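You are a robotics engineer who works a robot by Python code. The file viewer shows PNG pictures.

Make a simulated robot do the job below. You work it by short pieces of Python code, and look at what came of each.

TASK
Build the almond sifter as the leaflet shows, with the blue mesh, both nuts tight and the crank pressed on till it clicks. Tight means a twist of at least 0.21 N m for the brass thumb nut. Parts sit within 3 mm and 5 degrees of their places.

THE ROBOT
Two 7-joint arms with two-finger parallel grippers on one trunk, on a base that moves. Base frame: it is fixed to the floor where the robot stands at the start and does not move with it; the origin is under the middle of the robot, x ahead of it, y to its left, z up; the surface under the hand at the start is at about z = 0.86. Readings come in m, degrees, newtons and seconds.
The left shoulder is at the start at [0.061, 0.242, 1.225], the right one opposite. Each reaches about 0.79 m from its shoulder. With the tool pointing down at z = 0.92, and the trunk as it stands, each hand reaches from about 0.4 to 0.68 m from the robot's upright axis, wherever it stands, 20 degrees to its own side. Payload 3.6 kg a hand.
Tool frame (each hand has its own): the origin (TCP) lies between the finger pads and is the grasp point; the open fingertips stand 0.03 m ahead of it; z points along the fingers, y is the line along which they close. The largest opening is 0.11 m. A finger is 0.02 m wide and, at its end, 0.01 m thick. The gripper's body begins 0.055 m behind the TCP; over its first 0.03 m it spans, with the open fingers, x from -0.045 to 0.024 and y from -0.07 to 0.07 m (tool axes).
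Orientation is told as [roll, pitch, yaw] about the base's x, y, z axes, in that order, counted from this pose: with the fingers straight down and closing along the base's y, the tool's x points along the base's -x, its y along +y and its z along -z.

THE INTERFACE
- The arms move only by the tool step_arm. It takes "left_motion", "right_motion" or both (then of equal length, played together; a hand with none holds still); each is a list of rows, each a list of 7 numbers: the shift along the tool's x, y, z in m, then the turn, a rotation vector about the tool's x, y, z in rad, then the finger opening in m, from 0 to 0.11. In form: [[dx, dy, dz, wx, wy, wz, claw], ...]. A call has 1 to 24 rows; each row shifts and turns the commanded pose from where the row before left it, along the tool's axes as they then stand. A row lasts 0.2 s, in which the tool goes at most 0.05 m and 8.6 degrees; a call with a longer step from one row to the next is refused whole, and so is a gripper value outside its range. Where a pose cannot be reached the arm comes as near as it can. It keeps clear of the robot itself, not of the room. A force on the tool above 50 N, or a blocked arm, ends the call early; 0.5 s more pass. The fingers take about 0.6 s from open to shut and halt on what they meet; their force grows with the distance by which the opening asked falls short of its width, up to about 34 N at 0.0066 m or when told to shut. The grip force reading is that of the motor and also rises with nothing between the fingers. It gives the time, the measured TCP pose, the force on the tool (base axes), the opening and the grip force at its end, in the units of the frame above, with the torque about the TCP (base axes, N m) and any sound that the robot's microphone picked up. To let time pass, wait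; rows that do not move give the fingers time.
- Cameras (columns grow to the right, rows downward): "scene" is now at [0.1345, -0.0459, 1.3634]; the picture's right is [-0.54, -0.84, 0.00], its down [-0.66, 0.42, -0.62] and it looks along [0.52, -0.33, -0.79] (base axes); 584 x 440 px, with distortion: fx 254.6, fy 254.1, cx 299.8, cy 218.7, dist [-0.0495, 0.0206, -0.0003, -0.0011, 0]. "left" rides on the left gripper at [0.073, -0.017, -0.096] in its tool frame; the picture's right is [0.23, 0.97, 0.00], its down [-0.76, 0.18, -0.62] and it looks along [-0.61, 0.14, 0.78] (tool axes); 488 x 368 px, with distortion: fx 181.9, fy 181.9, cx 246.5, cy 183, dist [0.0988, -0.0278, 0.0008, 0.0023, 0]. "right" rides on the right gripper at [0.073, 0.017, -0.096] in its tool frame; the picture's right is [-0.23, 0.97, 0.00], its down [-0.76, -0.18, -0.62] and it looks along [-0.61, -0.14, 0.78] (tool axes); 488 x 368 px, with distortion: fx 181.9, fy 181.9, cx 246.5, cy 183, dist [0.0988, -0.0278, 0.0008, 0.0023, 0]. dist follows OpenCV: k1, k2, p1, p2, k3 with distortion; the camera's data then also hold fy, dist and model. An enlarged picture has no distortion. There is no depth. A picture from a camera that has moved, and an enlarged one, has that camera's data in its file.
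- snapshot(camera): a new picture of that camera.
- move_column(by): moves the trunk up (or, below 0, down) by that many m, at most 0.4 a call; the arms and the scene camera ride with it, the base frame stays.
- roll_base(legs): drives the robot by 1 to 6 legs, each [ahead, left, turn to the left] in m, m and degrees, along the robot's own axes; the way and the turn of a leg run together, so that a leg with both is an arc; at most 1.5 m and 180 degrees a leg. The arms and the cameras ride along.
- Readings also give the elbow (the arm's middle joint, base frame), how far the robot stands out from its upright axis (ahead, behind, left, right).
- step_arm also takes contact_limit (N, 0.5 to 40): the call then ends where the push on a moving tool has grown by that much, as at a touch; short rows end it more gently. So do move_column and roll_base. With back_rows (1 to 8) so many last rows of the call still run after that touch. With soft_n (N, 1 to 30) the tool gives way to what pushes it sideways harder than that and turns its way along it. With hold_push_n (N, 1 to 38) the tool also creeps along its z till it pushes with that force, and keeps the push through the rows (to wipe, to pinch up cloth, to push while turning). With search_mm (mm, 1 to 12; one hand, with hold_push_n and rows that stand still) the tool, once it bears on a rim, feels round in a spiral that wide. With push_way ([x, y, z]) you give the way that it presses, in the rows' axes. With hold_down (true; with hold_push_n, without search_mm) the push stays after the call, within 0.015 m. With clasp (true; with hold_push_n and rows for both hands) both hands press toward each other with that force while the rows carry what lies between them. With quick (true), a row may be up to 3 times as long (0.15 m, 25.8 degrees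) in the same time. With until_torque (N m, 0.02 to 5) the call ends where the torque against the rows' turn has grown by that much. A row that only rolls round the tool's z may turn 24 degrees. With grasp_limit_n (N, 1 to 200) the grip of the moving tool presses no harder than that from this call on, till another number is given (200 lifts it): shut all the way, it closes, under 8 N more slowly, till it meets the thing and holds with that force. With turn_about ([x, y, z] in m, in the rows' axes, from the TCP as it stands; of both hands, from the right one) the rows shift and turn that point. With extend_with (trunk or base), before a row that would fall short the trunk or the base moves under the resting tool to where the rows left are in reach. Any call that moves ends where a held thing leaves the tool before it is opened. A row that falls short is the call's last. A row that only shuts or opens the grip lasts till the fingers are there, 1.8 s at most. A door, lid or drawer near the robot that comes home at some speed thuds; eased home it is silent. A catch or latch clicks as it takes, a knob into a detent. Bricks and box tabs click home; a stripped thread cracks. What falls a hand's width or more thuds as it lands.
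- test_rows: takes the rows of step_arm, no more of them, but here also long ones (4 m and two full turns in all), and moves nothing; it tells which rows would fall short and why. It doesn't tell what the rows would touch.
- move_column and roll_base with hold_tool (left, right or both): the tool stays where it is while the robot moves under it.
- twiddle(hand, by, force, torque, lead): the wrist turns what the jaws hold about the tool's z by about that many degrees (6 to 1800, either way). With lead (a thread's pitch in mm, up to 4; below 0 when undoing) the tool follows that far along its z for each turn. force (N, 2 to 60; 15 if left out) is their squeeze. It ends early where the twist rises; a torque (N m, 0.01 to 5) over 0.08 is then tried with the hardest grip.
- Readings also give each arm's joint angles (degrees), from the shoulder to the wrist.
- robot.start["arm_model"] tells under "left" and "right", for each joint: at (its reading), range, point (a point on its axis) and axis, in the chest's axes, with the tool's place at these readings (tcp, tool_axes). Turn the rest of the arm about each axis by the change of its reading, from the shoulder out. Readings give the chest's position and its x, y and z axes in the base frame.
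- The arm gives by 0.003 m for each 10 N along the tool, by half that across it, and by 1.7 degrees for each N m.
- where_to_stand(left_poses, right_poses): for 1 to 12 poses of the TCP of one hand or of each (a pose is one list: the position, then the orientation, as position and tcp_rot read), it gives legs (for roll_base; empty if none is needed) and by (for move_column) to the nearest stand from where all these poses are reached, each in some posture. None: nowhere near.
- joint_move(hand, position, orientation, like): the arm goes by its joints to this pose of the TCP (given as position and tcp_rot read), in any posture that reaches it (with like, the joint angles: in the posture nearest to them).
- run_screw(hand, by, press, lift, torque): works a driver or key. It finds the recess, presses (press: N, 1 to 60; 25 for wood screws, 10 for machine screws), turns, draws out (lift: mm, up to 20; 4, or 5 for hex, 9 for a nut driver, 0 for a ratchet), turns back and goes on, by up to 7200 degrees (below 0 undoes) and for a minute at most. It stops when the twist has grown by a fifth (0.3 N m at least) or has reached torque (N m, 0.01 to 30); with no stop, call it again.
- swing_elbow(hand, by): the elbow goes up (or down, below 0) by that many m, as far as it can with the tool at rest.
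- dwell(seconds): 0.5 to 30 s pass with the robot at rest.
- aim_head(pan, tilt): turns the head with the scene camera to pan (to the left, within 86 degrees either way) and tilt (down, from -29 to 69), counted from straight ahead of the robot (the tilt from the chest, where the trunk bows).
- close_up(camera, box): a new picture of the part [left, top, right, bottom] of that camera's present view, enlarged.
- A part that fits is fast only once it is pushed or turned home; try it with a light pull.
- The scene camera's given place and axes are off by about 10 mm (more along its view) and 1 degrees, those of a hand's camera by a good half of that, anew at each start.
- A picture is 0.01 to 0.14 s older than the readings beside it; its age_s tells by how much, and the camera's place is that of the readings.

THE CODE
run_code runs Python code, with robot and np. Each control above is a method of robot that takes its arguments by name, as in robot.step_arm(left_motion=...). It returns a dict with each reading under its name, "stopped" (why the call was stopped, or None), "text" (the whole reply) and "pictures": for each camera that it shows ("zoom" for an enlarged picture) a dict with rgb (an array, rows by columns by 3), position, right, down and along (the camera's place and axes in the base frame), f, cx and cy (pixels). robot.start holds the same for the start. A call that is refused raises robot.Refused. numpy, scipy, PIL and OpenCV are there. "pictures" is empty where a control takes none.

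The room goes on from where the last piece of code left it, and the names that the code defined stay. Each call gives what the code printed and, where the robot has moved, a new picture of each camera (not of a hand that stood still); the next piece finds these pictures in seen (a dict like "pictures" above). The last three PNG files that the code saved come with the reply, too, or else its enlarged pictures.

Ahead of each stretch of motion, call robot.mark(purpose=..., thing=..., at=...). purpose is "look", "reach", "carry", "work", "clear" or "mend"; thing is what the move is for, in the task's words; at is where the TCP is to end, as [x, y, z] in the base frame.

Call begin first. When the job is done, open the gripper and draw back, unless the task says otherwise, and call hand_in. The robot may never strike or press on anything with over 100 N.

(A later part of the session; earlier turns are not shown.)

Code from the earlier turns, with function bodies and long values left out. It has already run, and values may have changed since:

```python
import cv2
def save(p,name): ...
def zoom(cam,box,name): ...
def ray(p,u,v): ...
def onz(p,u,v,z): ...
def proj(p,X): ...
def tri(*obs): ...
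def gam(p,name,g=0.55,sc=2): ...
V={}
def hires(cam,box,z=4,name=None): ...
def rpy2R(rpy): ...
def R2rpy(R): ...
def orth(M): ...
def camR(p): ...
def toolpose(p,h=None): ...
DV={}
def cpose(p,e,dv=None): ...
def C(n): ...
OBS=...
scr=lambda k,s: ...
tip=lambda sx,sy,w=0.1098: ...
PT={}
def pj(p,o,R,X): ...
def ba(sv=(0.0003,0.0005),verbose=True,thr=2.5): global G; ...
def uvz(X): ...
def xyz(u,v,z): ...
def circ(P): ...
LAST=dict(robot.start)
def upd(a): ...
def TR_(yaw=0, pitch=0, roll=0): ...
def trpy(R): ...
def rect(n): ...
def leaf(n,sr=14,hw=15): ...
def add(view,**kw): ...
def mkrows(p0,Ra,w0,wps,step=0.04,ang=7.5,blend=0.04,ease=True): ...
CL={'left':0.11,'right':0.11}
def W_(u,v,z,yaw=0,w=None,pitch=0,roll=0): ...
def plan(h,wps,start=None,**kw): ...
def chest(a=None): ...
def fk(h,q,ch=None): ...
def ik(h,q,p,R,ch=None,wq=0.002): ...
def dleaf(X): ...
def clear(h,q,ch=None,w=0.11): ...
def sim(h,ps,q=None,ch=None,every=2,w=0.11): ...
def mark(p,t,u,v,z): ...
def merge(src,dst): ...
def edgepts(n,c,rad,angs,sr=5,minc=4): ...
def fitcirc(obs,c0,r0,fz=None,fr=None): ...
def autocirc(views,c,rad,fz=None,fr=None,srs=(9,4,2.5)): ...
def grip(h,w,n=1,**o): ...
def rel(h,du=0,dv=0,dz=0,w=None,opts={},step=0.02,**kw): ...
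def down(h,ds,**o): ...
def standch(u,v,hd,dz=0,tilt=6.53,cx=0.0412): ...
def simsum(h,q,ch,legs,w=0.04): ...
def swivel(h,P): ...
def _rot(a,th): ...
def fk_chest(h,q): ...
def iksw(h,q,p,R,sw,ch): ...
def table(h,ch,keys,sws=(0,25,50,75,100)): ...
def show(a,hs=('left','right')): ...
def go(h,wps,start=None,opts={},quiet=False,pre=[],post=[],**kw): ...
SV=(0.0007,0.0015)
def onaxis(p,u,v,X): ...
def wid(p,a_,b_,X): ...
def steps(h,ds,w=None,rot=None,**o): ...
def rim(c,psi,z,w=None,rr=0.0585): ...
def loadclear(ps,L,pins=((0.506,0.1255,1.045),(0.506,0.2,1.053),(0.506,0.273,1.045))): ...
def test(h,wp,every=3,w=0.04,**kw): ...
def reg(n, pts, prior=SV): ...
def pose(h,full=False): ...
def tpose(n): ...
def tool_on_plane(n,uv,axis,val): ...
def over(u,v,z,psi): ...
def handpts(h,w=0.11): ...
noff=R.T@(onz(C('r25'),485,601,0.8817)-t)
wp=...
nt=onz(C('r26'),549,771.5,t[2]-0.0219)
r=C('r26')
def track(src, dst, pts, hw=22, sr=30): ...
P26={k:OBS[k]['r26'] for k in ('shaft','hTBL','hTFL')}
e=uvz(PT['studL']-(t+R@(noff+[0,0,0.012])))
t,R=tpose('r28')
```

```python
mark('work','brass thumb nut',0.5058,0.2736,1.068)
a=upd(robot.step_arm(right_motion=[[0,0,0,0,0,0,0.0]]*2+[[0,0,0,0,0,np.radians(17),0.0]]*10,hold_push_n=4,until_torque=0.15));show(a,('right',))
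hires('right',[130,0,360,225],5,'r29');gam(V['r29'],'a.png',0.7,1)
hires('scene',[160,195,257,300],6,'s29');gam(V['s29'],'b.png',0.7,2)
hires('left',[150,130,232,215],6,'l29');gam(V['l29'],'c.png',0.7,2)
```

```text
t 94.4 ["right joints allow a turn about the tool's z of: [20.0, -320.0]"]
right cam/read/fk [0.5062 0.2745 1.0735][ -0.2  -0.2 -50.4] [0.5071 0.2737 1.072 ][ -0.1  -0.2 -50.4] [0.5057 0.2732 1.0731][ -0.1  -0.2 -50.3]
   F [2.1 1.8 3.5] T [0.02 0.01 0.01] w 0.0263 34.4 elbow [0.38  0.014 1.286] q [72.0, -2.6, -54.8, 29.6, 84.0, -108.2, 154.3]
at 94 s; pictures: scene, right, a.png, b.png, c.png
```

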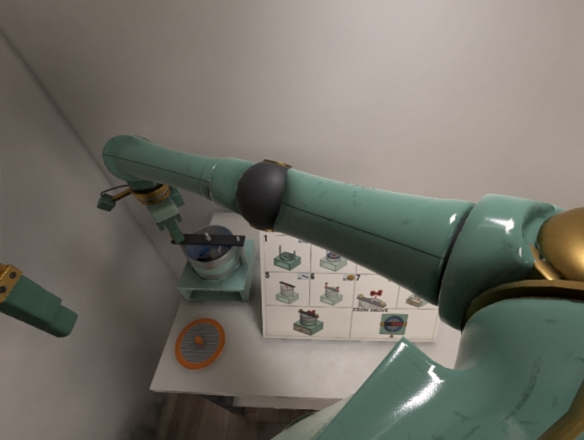

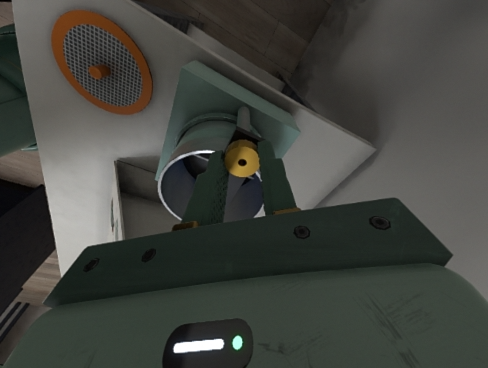

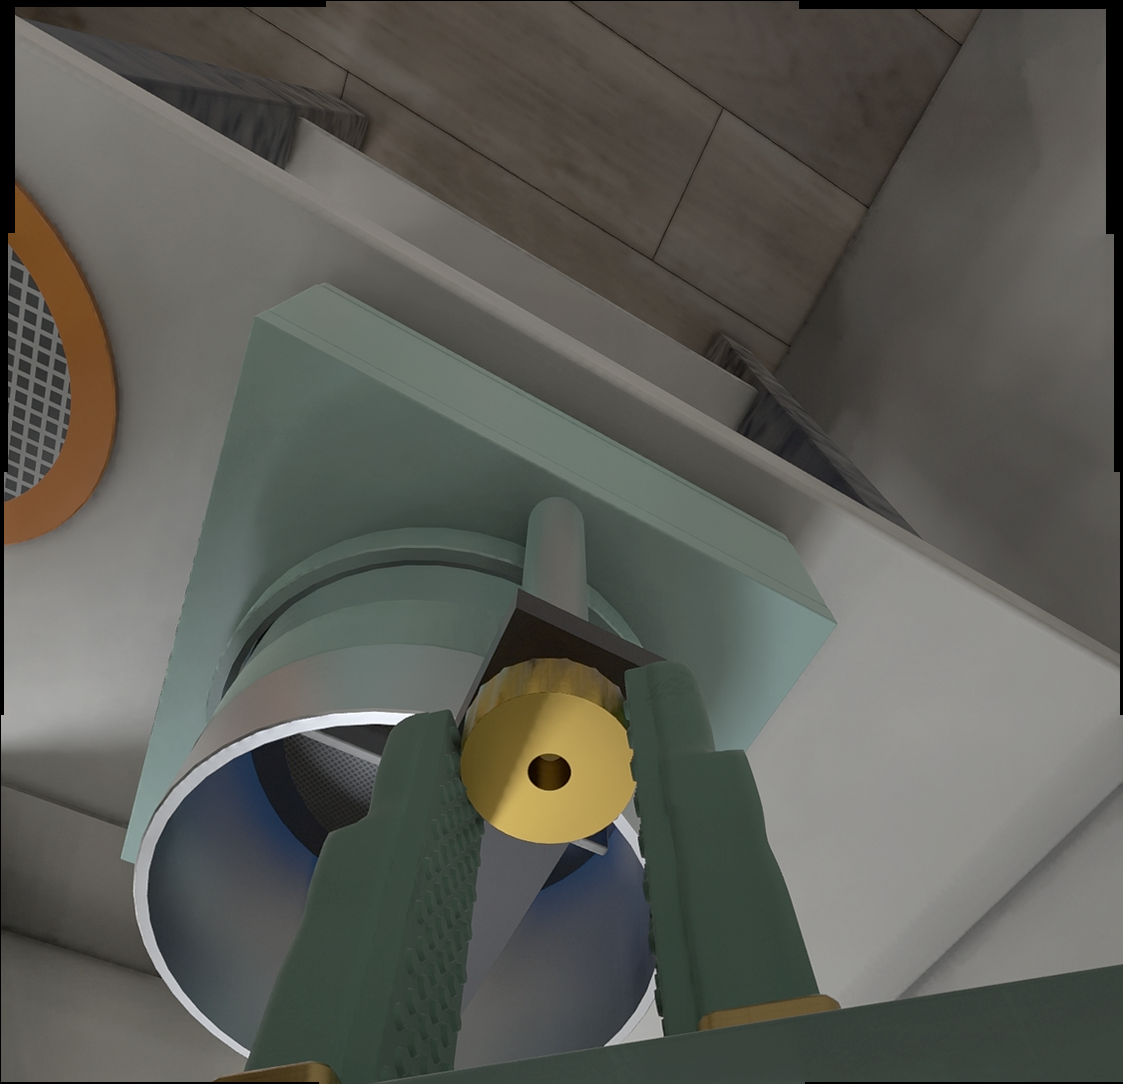

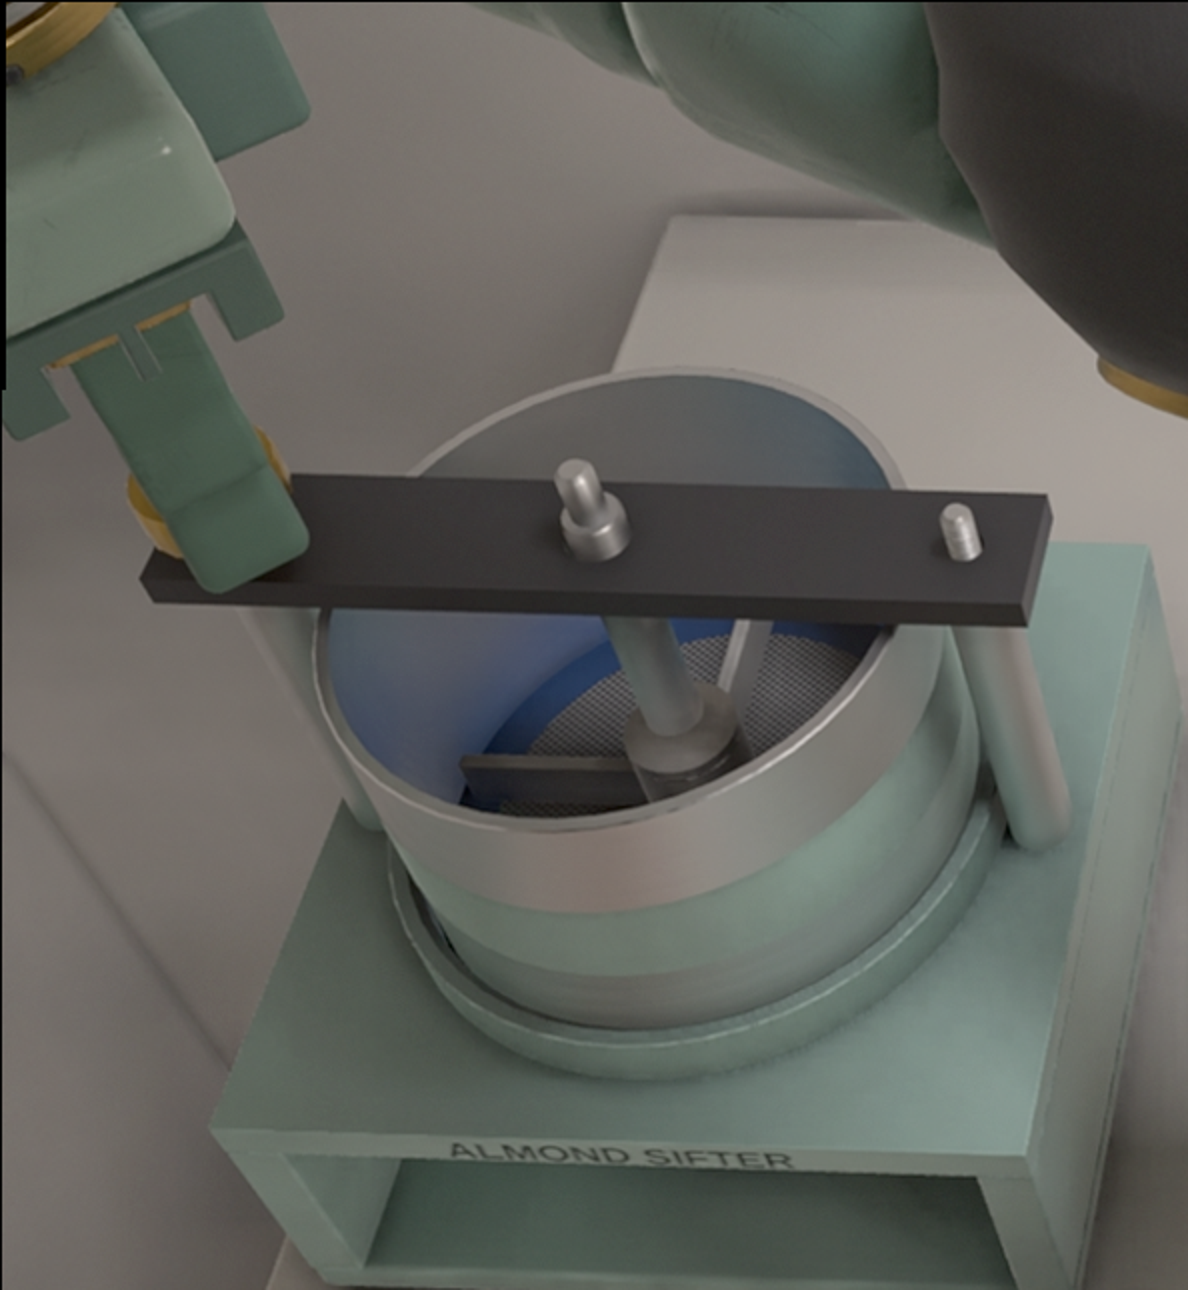

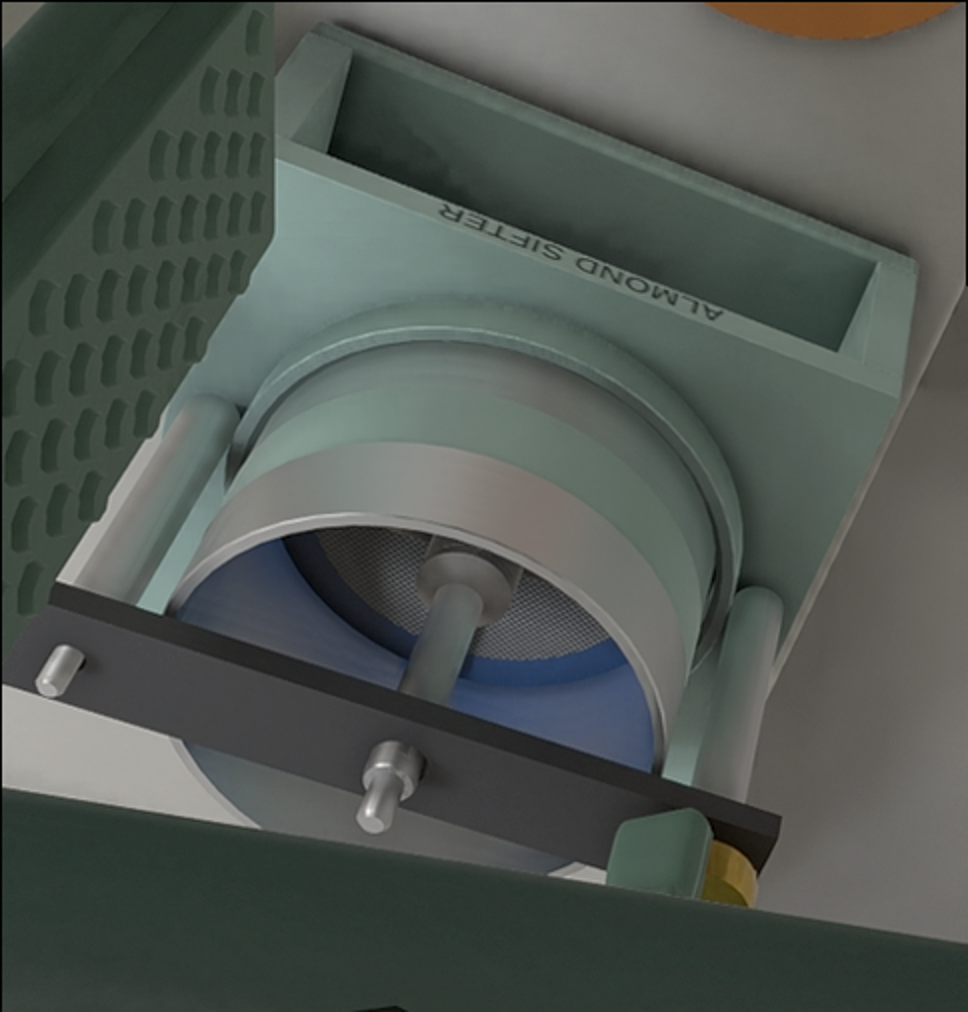

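```python
reg('r29',dict(hTFL=(254,317),hTBL=(837,623),hTFR=(121,858)));t,R=tpose('r29');print(uvz(t),'nut top',uvz(onaxis(C('r29'),549.5,772,PT['studL'])))
a=upd(robot.twiddle(hand='right',by=720,force=15,torque=0.3,lead=1.0));show(a,('right',));CL['right']=a['right_grip_width']
hires('right',[130,0,360,225],5,'r30');gam(V['r30'],'a.png',0.7,1)
hires('scene',[160,195,257,300],6,'s30');gam(V['s30'],'b.png',0.7,2)
```

```text
r29 [-0.13 -1.17 -1.08] [ 0.04 -0.03  0.12] [-1.5  1.6  0.5 -0.5  1.4 -1.7]
[0.5065 0.2735 1.0724] nut top [0.5062 0.2738 1.0508]
t 125.0 ['fingers rolled: 720.0', 'strokes: 5']
right cam/read/fk [0.5056 0.2744 1.0726][ -0.2   0.5 -51.5] [0.5076 0.2735 1.072 ][ -0.2   0.4 -51.5] [0.5062 0.274  1.0726][ -0.2   0.4 -51.4]
   F [ 0.6  0.2 -0.4] T [ 0.01 -0.02 -0.02] w 0.0417 0.0 elbow [0.343 0.033 1.27 ] q [65.7, -15.5, 4.1, 30.0, 28.6, -116.0, 144.6]
at 125 s; pictures: scene, right, a.png, b.png
```

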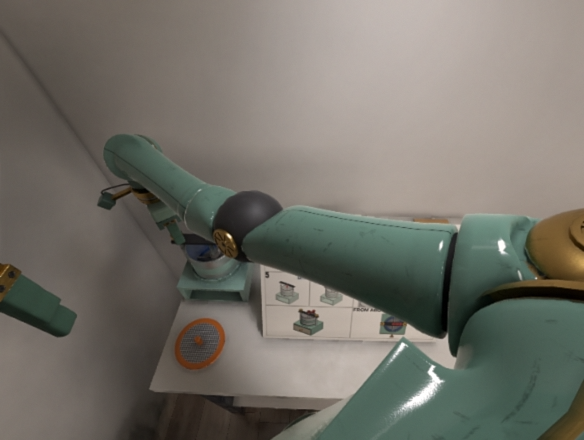

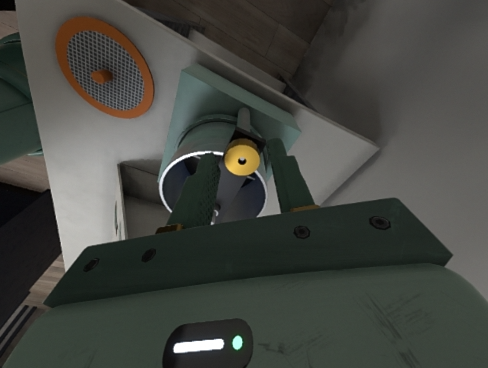

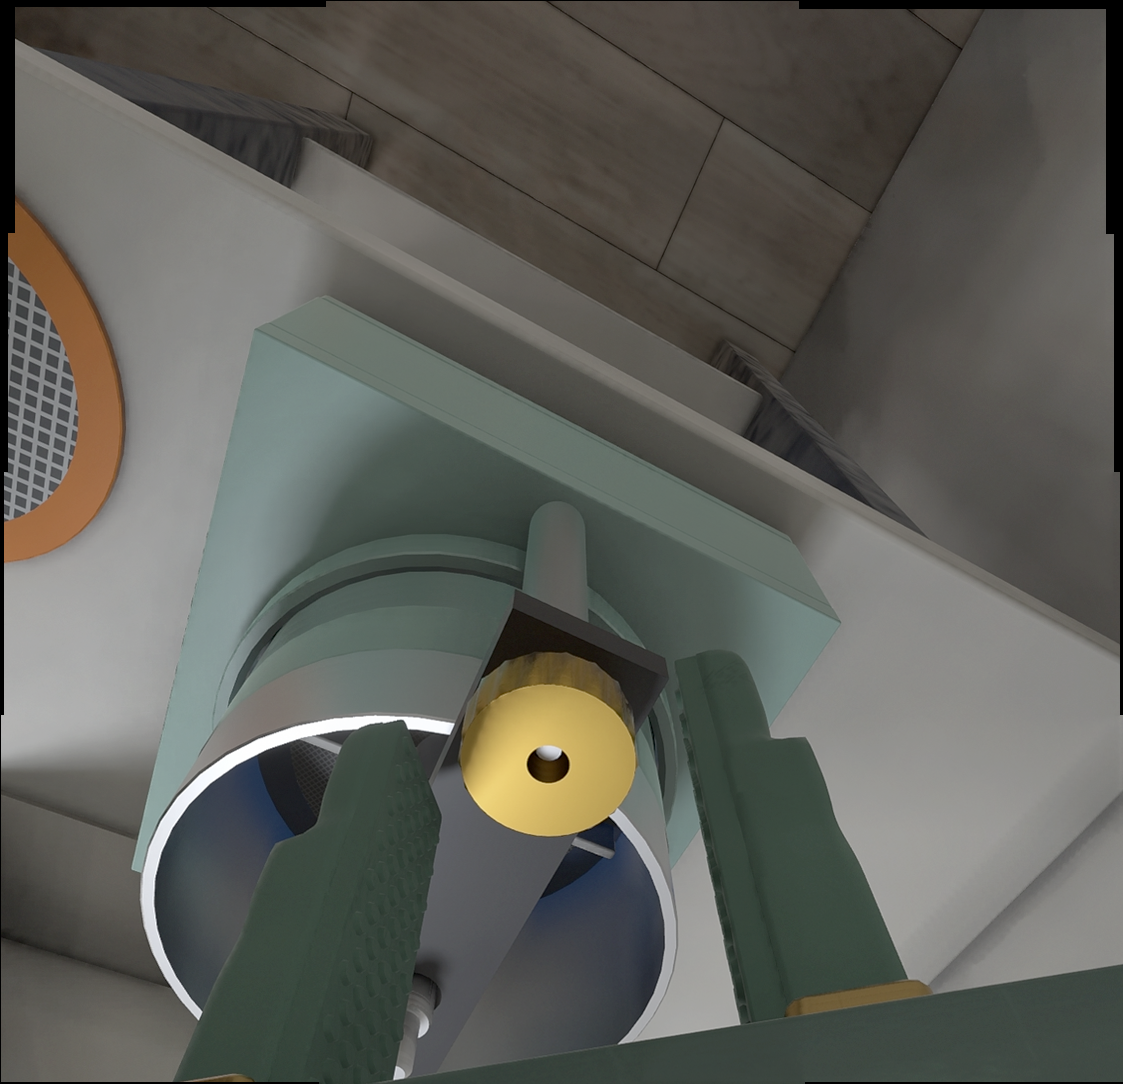

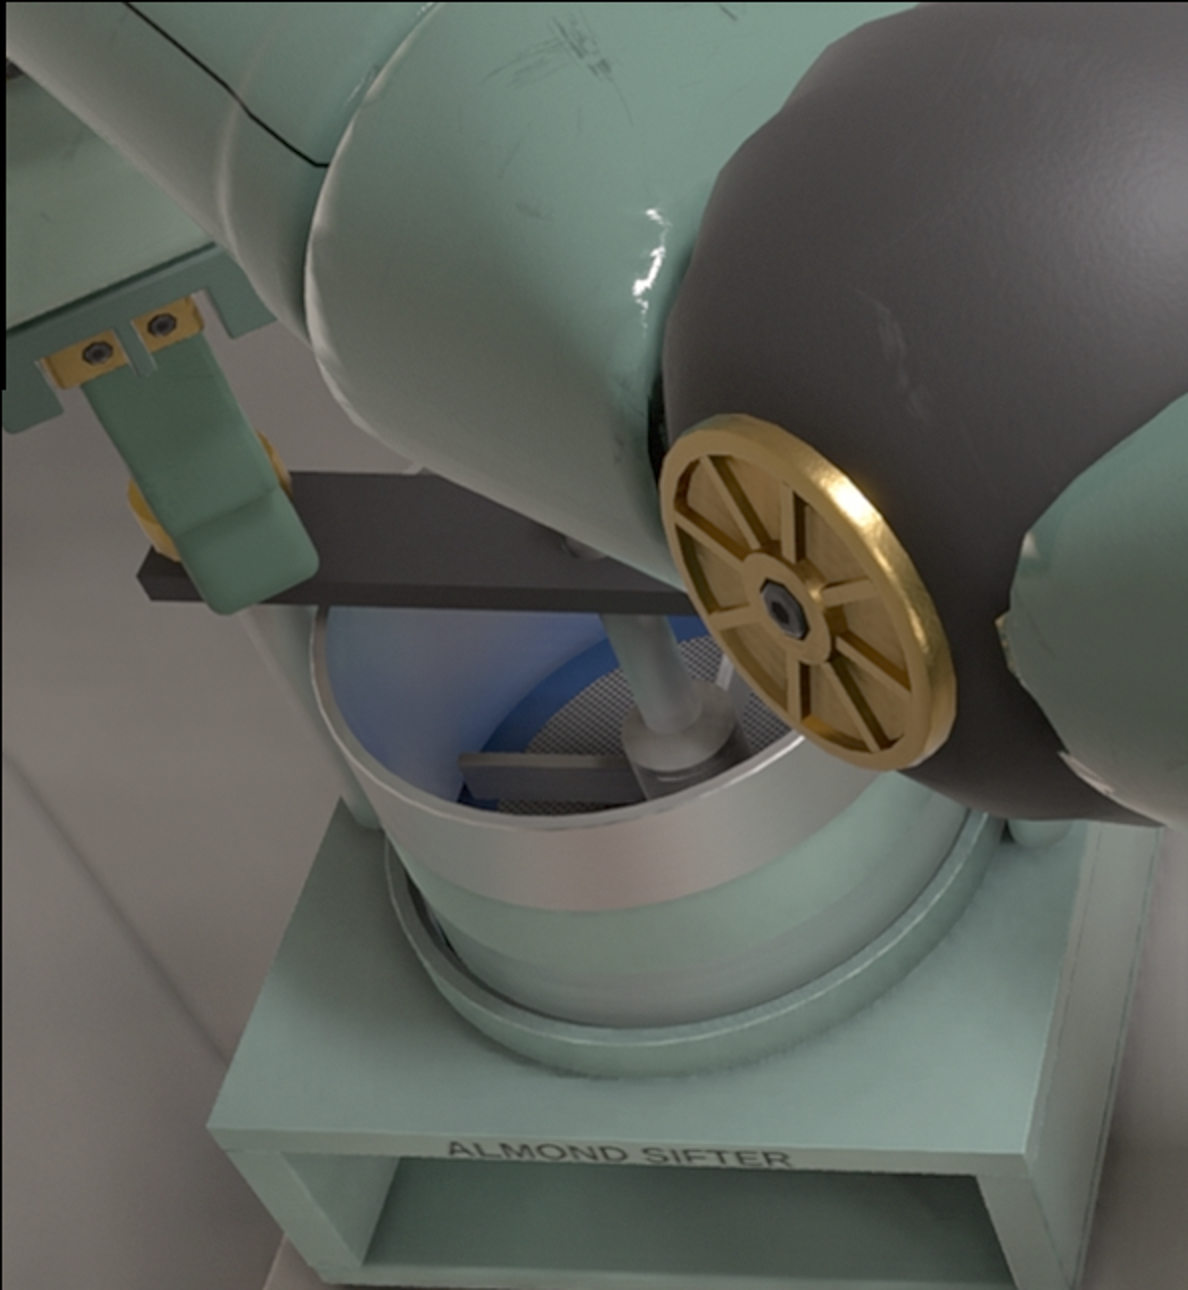

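```python
reg('r30',dict(hTFL=(255,329),hTBL=(840,622),hTFR=(132,869)));t,R=tpose('r30');print(uvz(t),'nut top',uvz(onaxis(C('r30'),548,765.5,PT['studL'])),clear('right',LAST['right_joint angles']))
a=upd(robot.twiddle(hand='right',by=1500,force=15,torque=0.3,lead=1.0));show(a,('right',));CL['right']=a['right_grip_width']
hires('right',[130,0,360,225],5,'r31');gam(V['r31'],'a.png',0.7,1)
hires('left',[150,130,232,215],6,'l31');gam(V['l31'],'c.png',0.7,2)
```

```text
r30 [ 0.45 -1.51 -0.21] [-0.   -0.07  0.13] [-1.6  2.   1.3 -0.3  0.9 -1.7]
[0.5067 0.2732 1.0724] nut top [0.5059 0.2736 1.0491] {'up': np.float64(0.15074925160103117), 'fore': np.float64(0.1292019946258613), 'wr': np.float64(0.16978365719364052), 'hand': np.float64(0.14860201719177665), 'wall': np.float64(0.19691685178515161)}
t 171.9 ['fingers rolled: 705.0', 'strokes: 9', 'stopped: the twist at the wrist rose to the torque asked for']
right cam/read/fk [0.5064 0.2736 1.0727][  0.1   0.3 141.3] [0.5068 0.2747 1.0706][  0.    0.2 141.4] [0.5059 0.2744 1.0725][  0.    0.2 141.3]
   F [-0.4  0.6  0. ] T [0.02 0.01 0.  ] w 0.0411 0.0 elbow [0.342 0.036 1.267] q [65.6, -15.5, 3.2, 30.1, 28.8, -116.0, -47.8]
at 172 s; pictures: scene, right, a.png, c.png
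```

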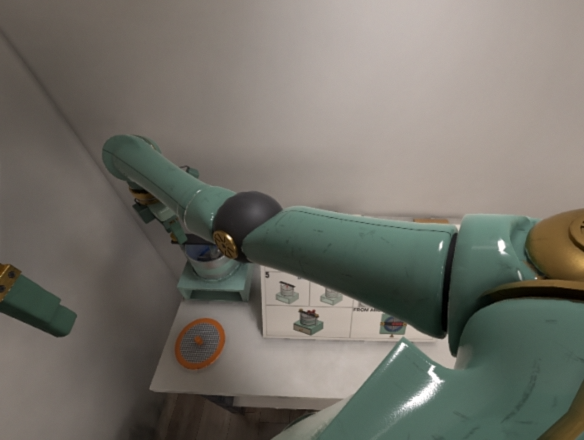

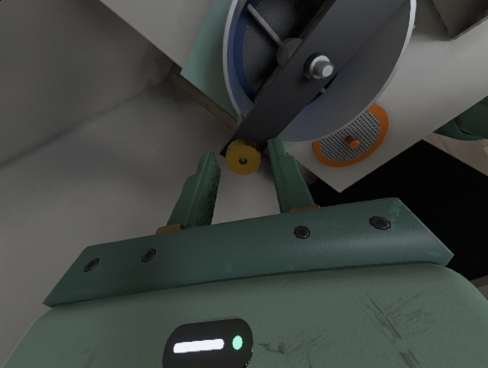

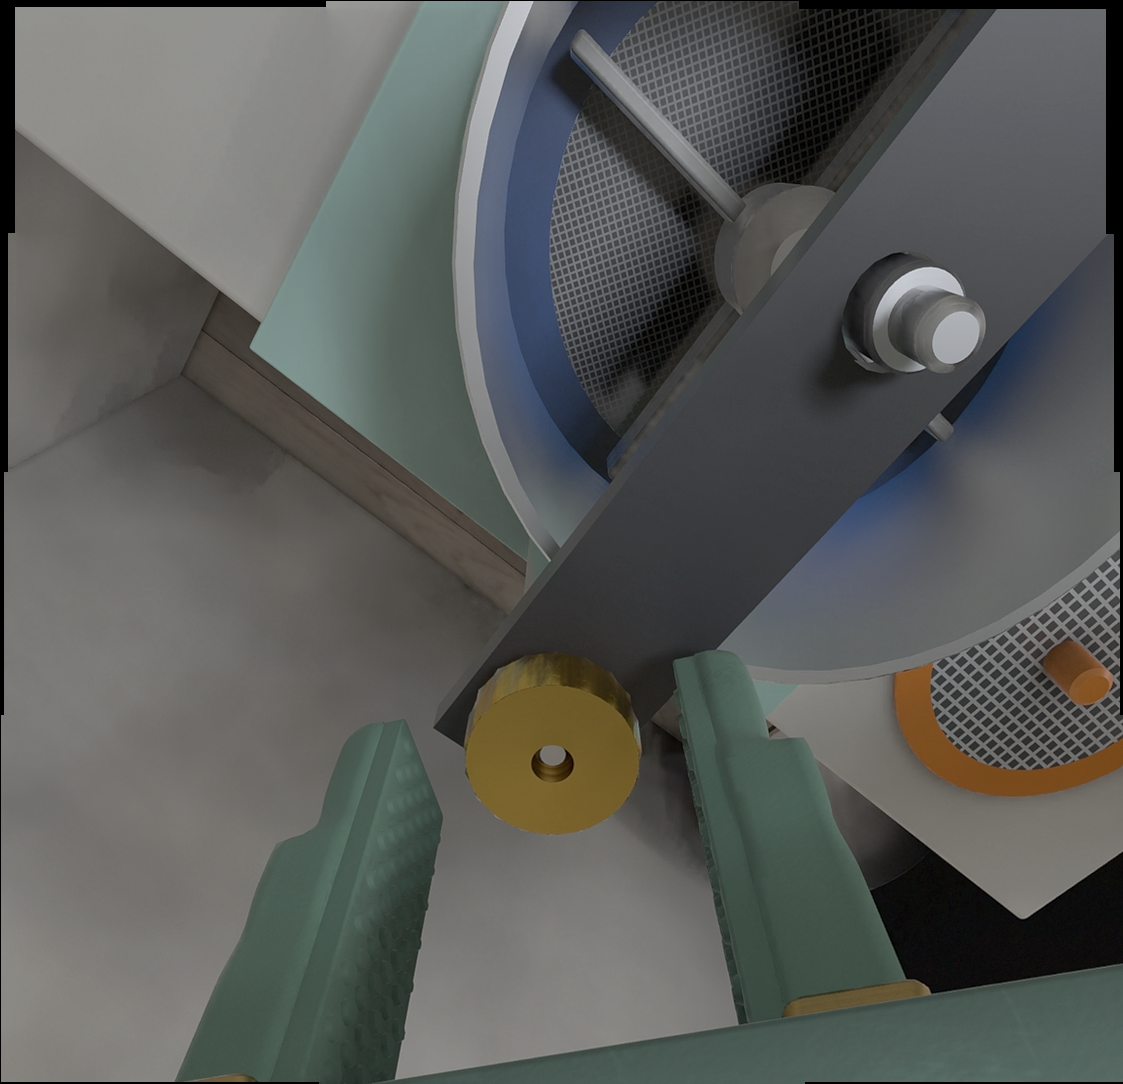

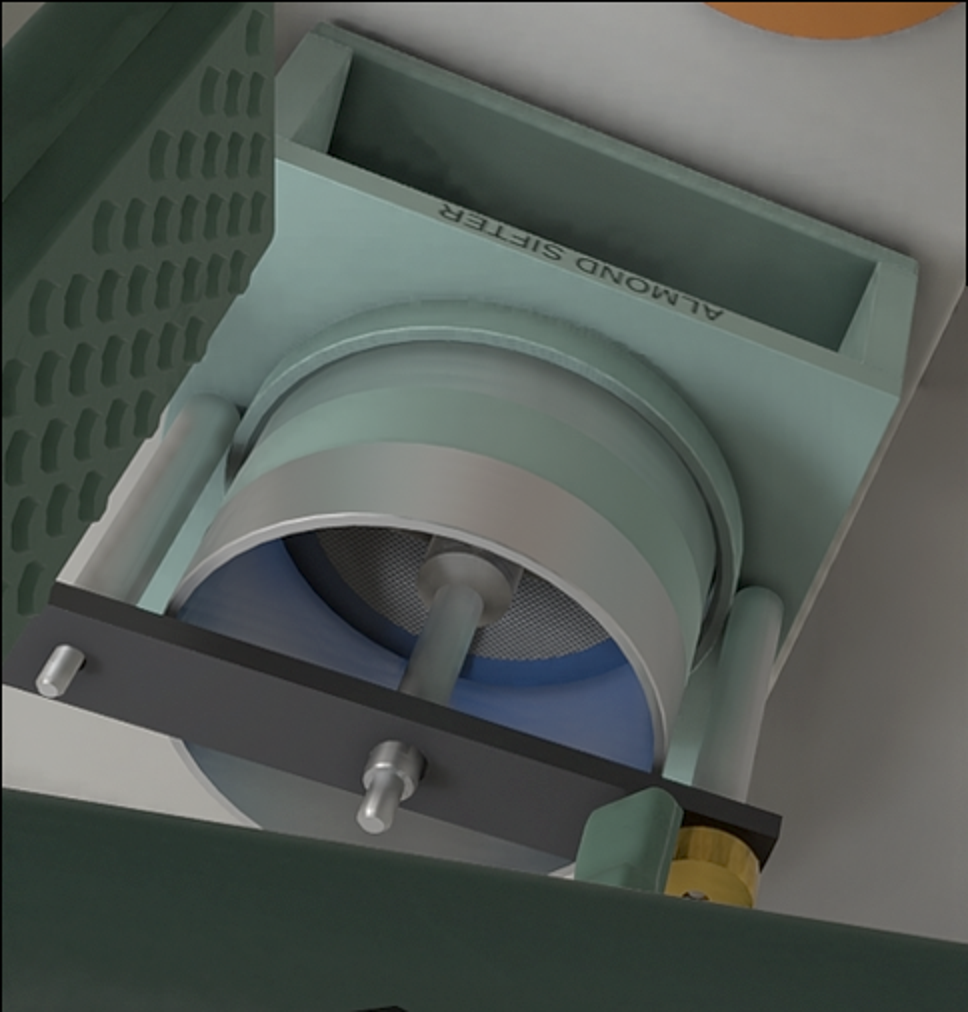

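```python
reg('r31',dict(hTBL=(250,347),shaft=(956,337),opeg=(1090,686),studL=(553,755)));t,R=tpose('r31');print(uvz(t),'nut top',uvz(onaxis(C('r31'),552.5,763.5,PT['studL'])),'stud',uvz(onaxis(C('r31'),553,755,PT['studL'])))
r=C('r31');d=(PT['studL']-r['position'])*[1,1,0];d/=np.linalg.norm(d);print('bottom',uvz(onaxis(r,554,652,PT['studL']-0.014*d)))
q=LAST['right_joint angles'];print('swivel',swivel('right',fk('right',q)[2]))
for nm,qq in dict(a=[74.6,-1.2,-61.9,30.9,91.5,-108.1,-14.2],b=[61.2,16.7,-58.5,63.4,93.1,-115.5,28.7]).items(): print(swivel('right',fk('right',qq)[2]))
table('right',chest(),dict(up=W_(0.506,0.274,1.13,120),near=W_(0.5056,0.1258,1.07,60)),sws=(60,80,100,120,140,160,179))
wp=[W_(0.506,0.274,1.13,135),W_(0.57,0.13,1.19,105),W_(0.58,-0.2,1.195,70),W_(0.53,-0.50,1.17,45),W_(0.4485,-0.502,1.05,40),W_(0.4485,-0.502,0.945,40)]
test('right',wp,step=0.049,blend=0.05,every=2)
```

```text
r31 [-0.13  0.45 -0.48] [0.04 0.06 0.02] [-1.5  0.7 -0.2  0.8  1.4  1.   0.8 -2.1]
[0.506  0.274  1.0723] nut top [0.5059 0.2737 1.0476] stud [0.5058 0.2736 1.0451]
bottom [0.5143 0.2625 1.0375]
swivel -170.19620813839003
121.5426731040603
123.0187976517465
up
    60  [  96.    2. -120.   38.  143.  -89.  -18.] margin 21 clr 0.195
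    80  [  90.    4. -101.   38.  127.  -98.  -13.] margin 27 clr 0.181
    100  [  83.    4.  -82.   38.  113. -107.   -9.] margin 27 clr 0.165
    120  [  77.    2.  -62.   38.   99. -116.   -7.] margin 25 clr 0.151
    140  [  72.   -2.  -43.   38.   84. -124.   -6.] margin 21 clr 0.141
    160  [  69.   -7.  -25.   38.   67. -130.   -9.] margin 16 clr 0.14
    179  [  67.  -13.   -7.   38.   49. -132.  -14.] margin 10 clr 0.145
near
    60  [ 101.   30. -127.   86.  121.  -69.   52.] margin 20 clr 0.104
    80  [  87.   36. -104.   86.  112.  -87.   60.] margin 43 clr 0.102
    100  [  71.   36.  -79.   86.  106. -105.   65.] margin 58 clr 0.095
    120  [  56.   31.  -56.   86.  102. -124.   69.] margin 40 clr 0.051
    140  [  46.   22.  -36.   86.   99. -144.   73.] margin 20 clr 0.031
    160  [  39.   10.  -19.   86.   97. -165.   78.] margin -1 clr 0.044
    179 ERR [ 37.  -2.  -5.  86.  91. 180.  79.] margin -16 clr 0.053
0 [0.506 0.274 1.096] 0.0 [  66.  -17.    6.   34.   29. -122.  -43.] elb [0.34 0.04 1.27] {'up': 0.155, 'fore': 0.139, 'wr': 0.178, 'hand': 0.147, 'wall': 0.192}
2 [0.526 0.23  1.149] 0.0 [  63.  -21.   21.   55.   27. -145.  -29.] elb [0.32 0.04 1.26] {'up': 0.16, 'fore': 0.146, 'wr': 0.168, 'hand': 0.139, 'wall': 0.189}
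4 [0.557 0.16  1.177] 0.0 [  62.  -22.   31.   70.   30. -162.  -17.] elb [0.32 0.04 1.25] {'up': 0.159, 'fore': 0.144, 'wr': 0.153, 'hand': 0.09, 'wall': 0.157}
6 [0.572 0.076 1.191] 1.39 [  63.  -22.   42.   83.   18. -163.  -23.] elb [0.32 0.04 1.25] {'up': 0.156, 'fore': 0.141, 'wr': 0.148, 'hand': 0.074, 'wall': 0.132}
8 [ 0.575 -0.019  1.192] 0.74 [  65.  -22.   52.   98.    7. -163.  -35.] elb [0.33 0.04 1.26] {'up': 0.155, 'fore': 0.143, 'wr': 0.151, 'hand': 0.072, 'wall': 0.137}
10 [ 0.577 -0.114  1.194] 0.0 [  66.  -16.   59.  108.    2. -163.  -43.] elb [0.36 0.02 1.26] {'up': 0.134, 'fore': 0.135, 'wr': 0.151, 'hand': 0.069, 'wall': 0.138}
12 [ 0.577 -0.209  1.193] 0.0 [  67.   -6.   66.  112.    0. -163.  -50.] elb [ 0.4  -0.02  1.26] {'up': 0.105, 'fore': 0.112, 'wr': 0.151, 'hand': 0.068, 'wall': 0.137}
14 [ 0.563 -0.302  1.186] 0.0 [  66.    7.   72.  113.    1. -163.  -56.] elb [ 0.44 -0.07  1.25] {'up': 0.081, 'fore': 0.088, 'wr': 0.139, 'hand': 0.053, 'wall': 0.151}
16 [ 0.547 -0.396  1.179] 0.0 [  63.   21.   79.  109.    4. -162.  -59.] elb [ 0.47 -0.15  1.24] {'up': 0.068, 'fore': 0.075, 'wr': 0.13, 'hand': 0.047, 'wall': 0.168}
18 [ 0.529 -0.482  1.165] 0.0 [  57.   33.   86.  101.    6. -159.  -60.] elb [ 0.47 -0.22  1.24] {'up': 0.061, 'fore': 0.068, 'wr': 0.151, 'hand': 0.099, 'wall': 0.189}
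20 [ 0.483 -0.501  1.101] 0.0 [  45.   30.   98.  104.   11. -153.  -64.] elb [ 0.44 -0.23  1.19] {'up': 0.024, 'fore': 0.031, 'wr': 0.119, 'hand': 0.095, 'wall': 0.236}
22 [ 0.449 -0.502  1.016] 0.0 [  33.   22.  107.  103.   16. -141.  -67.] elb [ 0.39 -0.23  1.13] {'up': 0.036, 'fore': 0.036, 'wr': 0.099, 'hand': 0.089, 'wall': 0.271}
24 [ 0.448 -0.502  0.945] 0.0 [  24.   17.  108.   94.   18. -127.  -67.] elb [ 0.35 -0.23  1.1 ] {'up': 0.058, 'fore': 0.03, 'wr': 0.095, 'hand': 0.086, 'wall': 0.271}
25 every row is in reach
at 172 s; pictures: scene
```

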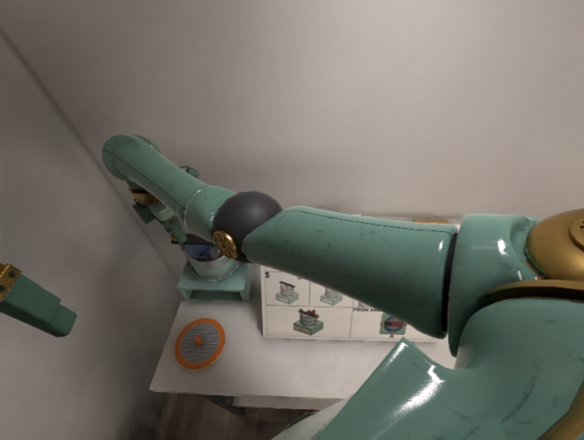

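```python
ch=chest();q0,_=ik('right',LAST['right_joint angles'],xyz(0.506,0.274,1.135),TR_(135))
for tgt,sw in [((0.585,0.13,1.19,105),95),((0.60,0.18,1.19,110),95)]:
    p,R,_=W_(*tgt);q1,e=iksw('right',[80,30,-80,70,120,-115,10],p,R,sw,ch);print(q1.round(1),e)
    for f in np.linspace(0,1,7):
        q=q0+(q1-q0)*f;t,Rr,P=fk('right',q);print(uvz(t).round(3),trpy(Rr).round(0),uvz(P[3]).round(2),{k:round(float(v),3) for k,v in clear('right',q,w=0.04).items()})
```

```text
[  88.9   35.   -83.9   70.2  124.  -114.3   10.8] 1.0838764571426951e-14
[0.506 0.274 1.135] [  0.   0. 135.] [0.33 0.05 1.28] {'up': 0.166, 'fore': 0.158, 'wr': 0.194, 'hand': 0.161, 'wall': 0.197}
[0.559 0.277 1.199] [-11.  -1. 128.] [0.37 0.03 1.3 ] {'up': 0.154, 'fore': 0.16, 'wr': 0.226, 'hand': 0.196, 'wall': 0.165}
[0.586 0.273 1.249] [-19.  -3. 125.] [0.41 0.   1.31] {'up': 0.151, 'fore': 0.158, 'wr': 0.254, 'hand': 0.224, 'wall': 0.143}
[0.595 0.262 1.273] [-22.  -5. 123.] [ 0.44 -0.03  1.33] {'up': 0.155, 'fore': 0.162, 'wr': 0.263, 'hand': 0.233, 'wall': 0.137}
[0.595 0.238 1.266] [-19.  -5. 120.] [ 0.46 -0.06  1.34] {'up': 0.165, 'fore': 0.172, 'wr': 0.249, 'hand': 0.211, 'wall': 0.134}
[0.592 0.195 1.234] [-11.  -3. 114.] [ 0.48 -0.1   1.35] {'up': 0.176, 'fore': 0.183, 'wr': 0.213, 'hand': 0.16, 'wall': 0.131}
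[0.585 0.13  1.19 ] [  0.  -0. 105.] [ 0.5  -0.15  1.37] {'up': 0.187, 'fore': 0.194, 'wr': 0.162, 'hand': 0.092, 'wall': 0.129}
[  90.1   22.4  -84.6   49.4  122.8 -113.2   -3. ] 3.2688681505293514e-14
[0.506 0.274 1.135] [  0.   0. 135.] [0.33 0.05 1.28] {'up': 0.166, 'fore': 0.158, 'wr': 0.194, 'hand': 0.161, 'wall': 0.197}
[0.538 0.286 1.184] [ -8.  -1. 132.] [0.36 0.03 1.3 ] {'up': 0.16, 'fore': 0.164, 'wr': 0.224, 'hand': 0.195, 'wall': 0.177}
[0.555 0.29  1.219] [-13.  -2. 130.] [0.39 0.02 1.31] {'up': 0.16, 'fore': 0.167, 'wr': 0.245, 'hand': 0.215, 'wall': 0.167}
[0.566 0.283 1.234] [-15.  -2. 129.] [ 0.41 -0.    1.33] {'up': 0.165, 'fore': 0.172, 'wr': 0.251, 'hand': 0.22, 'wall': 0.161}
[0.575 0.264 1.231] [-12.  -2. 125.] [ 0.44 -0.02  1.34] {'up': 0.172, 'fore': 0.179, 'wr': 0.242, 'hand': 0.206, 'wall': 0.149}
[0.587 0.229 1.214] [ -7.  -1. 119.] [ 0.46 -0.05  1.36] {'up': 0.181, 'fore': 0.188, 'wr': 0.219, 'hand': 0.174, 'wall': 0.133}
[0.6  0.18 1.19] [ -0.   0. 110.] [ 0.47 -0.08  1.37] {'up': 0.192, 'fore': 0.199, 'wr': 0.19, 'hand': 0.134, 'wall': 0.114}
at 172 s; pictures: none, as the robot has not moved
```

```python
CL['right']=0.043
mark('clear','brass thumb nut',0.506,0.274,1.135)
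a=go('right',[W_(0.506,0.274,1.135,138)],step=0.045)
mark('reach','brass thumb nut',0.4485,-0.502,0.9025)
a=upd(robot.joint_move(hand='right',position=[float(x) for x in p],orientation=[float(x) for x in R2rpy(R)],like=[float(x) for x in q1]));show(a,('right',))
wp=[W_(0.59,-0.2,1.195,70),W_(0.53,-0.50,1.15,45),W_(0.4485,-0.502,1.03,40),W_(0.4485,-0.502,0.945,40)]
ok=test('right',wp,step=0.049,blend=0.06,every=2)
```

```text
t 172.9 ["right joints allow a turn about the tool's z of: [210.0, -140.0]"]
right cam/read/fk [0.5058 0.2728 1.1357][ -0.1   0.1 137.9] [0.5062 0.2731 1.1342][ -0.1   0.1 137.9] [0.5054 0.2736 1.1358][ -0.2  -0.  137.9]
   F [ 0.5 -0.1 -0.4] T [-0.01 -0.   -0.01] w 0.0411 0.0 elbow [0.336 0.041 1.28 ] q [67.4, -18.7, 10.2, 39.7, 30.9, -132.2, -38.1]
t 175.8 []
right cam/read/fk [0.5998 0.1796 1.1902][  0.1  -0.2 109.9] [0.6005 0.1804 1.1902][  0.   -0.4 109.8] [0.5999 0.1791 1.1898][  0.   -0.3 110. ]
   F [ 0.4 -1.6  0.8] T [0.03 0.02 0.03] w 0.0411 0.1 elbow [ 0.476 -0.083  1.366] q [88.9, 22.4, -81.8, 49.6, 121.4, -114.4, -2.3]
0 [0.599 0.156 1.19 ] 0.0 [  89.   28.  -83.   58.  123. -114.    3.] elb [ 0.49 -0.11  1.36] {'up': 0.187, 'fore': 0.194, 'wr': 0.179, 'hand': 0.117, 'wall': 0.114}
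2 [0.597 0.059 1.192] 0.0 [  89.   48.  -85.   82.  125. -113.   17.] elb [ 0.51 -0.22  1.37] {'up': 0.191, 'fore': 0.198, 'wr': 0.159, 'hand': 0.085, 'wall': 0.119}
4 [ 0.594 -0.038  1.193] 0.0 [  90.   65.  -86.   97.  126. -112.   25.] elb [ 0.49 -0.31  1.37] {'up': 0.194, 'fore': 0.201, 'wr': 0.159, 'hand': 0.083, 'wall': 0.123}
6 [ 0.592 -0.135  1.194] 0.0 [  90.   81.  -86.  106.  127. -112.   27.] elb [ 0.46 -0.39  1.38] {'up': 0.201, 'fore': 0.206, 'wr': 0.159, 'hand': 0.081, 'wall': 0.123}
8 [ 0.583 -0.23   1.19 ] 0.0 [  89.   97.  -87.  110.  126. -110.   24.] elb [ 0.4  -0.45  1.38] {'up': 0.231, 'fore': 0.208, 'wr': 0.151, 'hand': 0.072, 'wall': 0.13}
10 [ 0.565 -0.324  1.176] 0.0 [  90.  112.  -91.  111.  123. -106.   17.] elb [ 0.33 -0.5   1.38] {'up': 0.27, 'fore': 0.199, 'wr': 0.13, 'hand': 0.05, 'wall': 0.149}
12 [ 0.546 -0.418  1.162] 0.0 [  93.  123.  -95.  106.  121. -104.    8.] elb [ 0.28 -0.52  1.37] {'up': 0.297, 'fore': 0.196, 'wr': 0.121, 'hand': 0.052, 'wall': 0.169}
14 [ 0.52  -0.491  1.133] 0.0 [  96.  131. -100.  101.  117. -101.    0.] elb [ 0.23 -0.53  1.36] {'up': 0.311, 'fore': 0.195, 'wr': 0.133, 'hand': 0.101, 'wall': 0.198}
16 [ 0.469 -0.502  1.06 ] 0.0 [ 103.  139. -113.  104.  105.  -92.   -3.] elb [ 0.19 -0.53  1.32] {'up': 0.318, 'fore': 0.145, 'wr': 0.103, 'hand': 0.091, 'wall': 0.25}
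18 [ 0.448 -0.502  0.969] 0.0 [ 115.  143. -128.   98.   91.  -83.   -8.] elb [ 0.18 -0.51  1.27] {'up': 0.303, 'fore': 0.107, 'wr': 0.096, 'hand': 0.086, 'wall': 0.271}
19 [ 0.448 -0.502  0.945] 0.0 [ 118.  143. -132.   94.   89.  -81.  -10.] elb [ 0.18 -0.51  1.25] {'up': 0.296, 'fore': 0.103, 'wr': 0.095, 'hand': 0.086, 'wall': 0.271}
20 every row is in reach
at 176 s; pictures: scene, right
```

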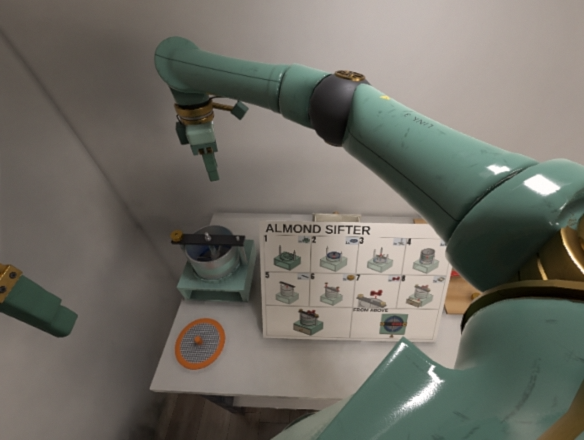

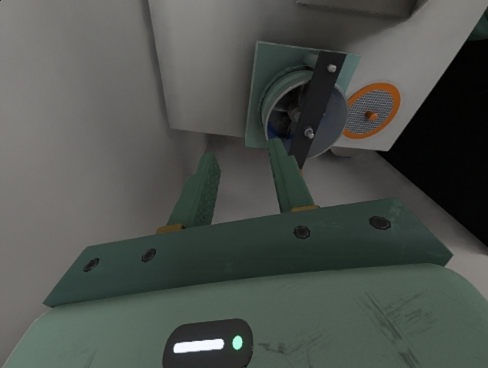

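```python
hires('right',[240,30,410,175],6,'r32')
a=go('right',wp,step=0.049,blend=0.06)
hires('right',[130,0,360,225],5,'r33');save(V['r33'],'a.png')
hires('scene',[160,195,257,300],6,'s33');gam(V['s33'],'b.png',0.7,2)
hires('left',[150,130,232,215],6,'l33');gam(V['l33'],'c.png',0.7,2)
```

```text
t 180.2 ["right joints allow a turn about the tool's z of: [180.0, -160.0]"]
right cam/read/fk [ 0.4495 -0.5031  0.949 ][-0.3  0.4 40.2] [ 0.4514 -0.5028  0.949 ][-0.2  0.3 40.1] [ 0.45   -0.5036  0.9487][-0.3  0.1 40.1]
   F [0.8 0.4 0.4] T [ 0.01  0.   -0.01] w 0.0411 0.1 elbow [ 0.213 -0.524  1.298] q [107.5, 135.4, -135.2, 94.6, 92.0, -67.9, -9.8]
at 180 s; pictures: scene, right, a.png, b.png, c.png
```

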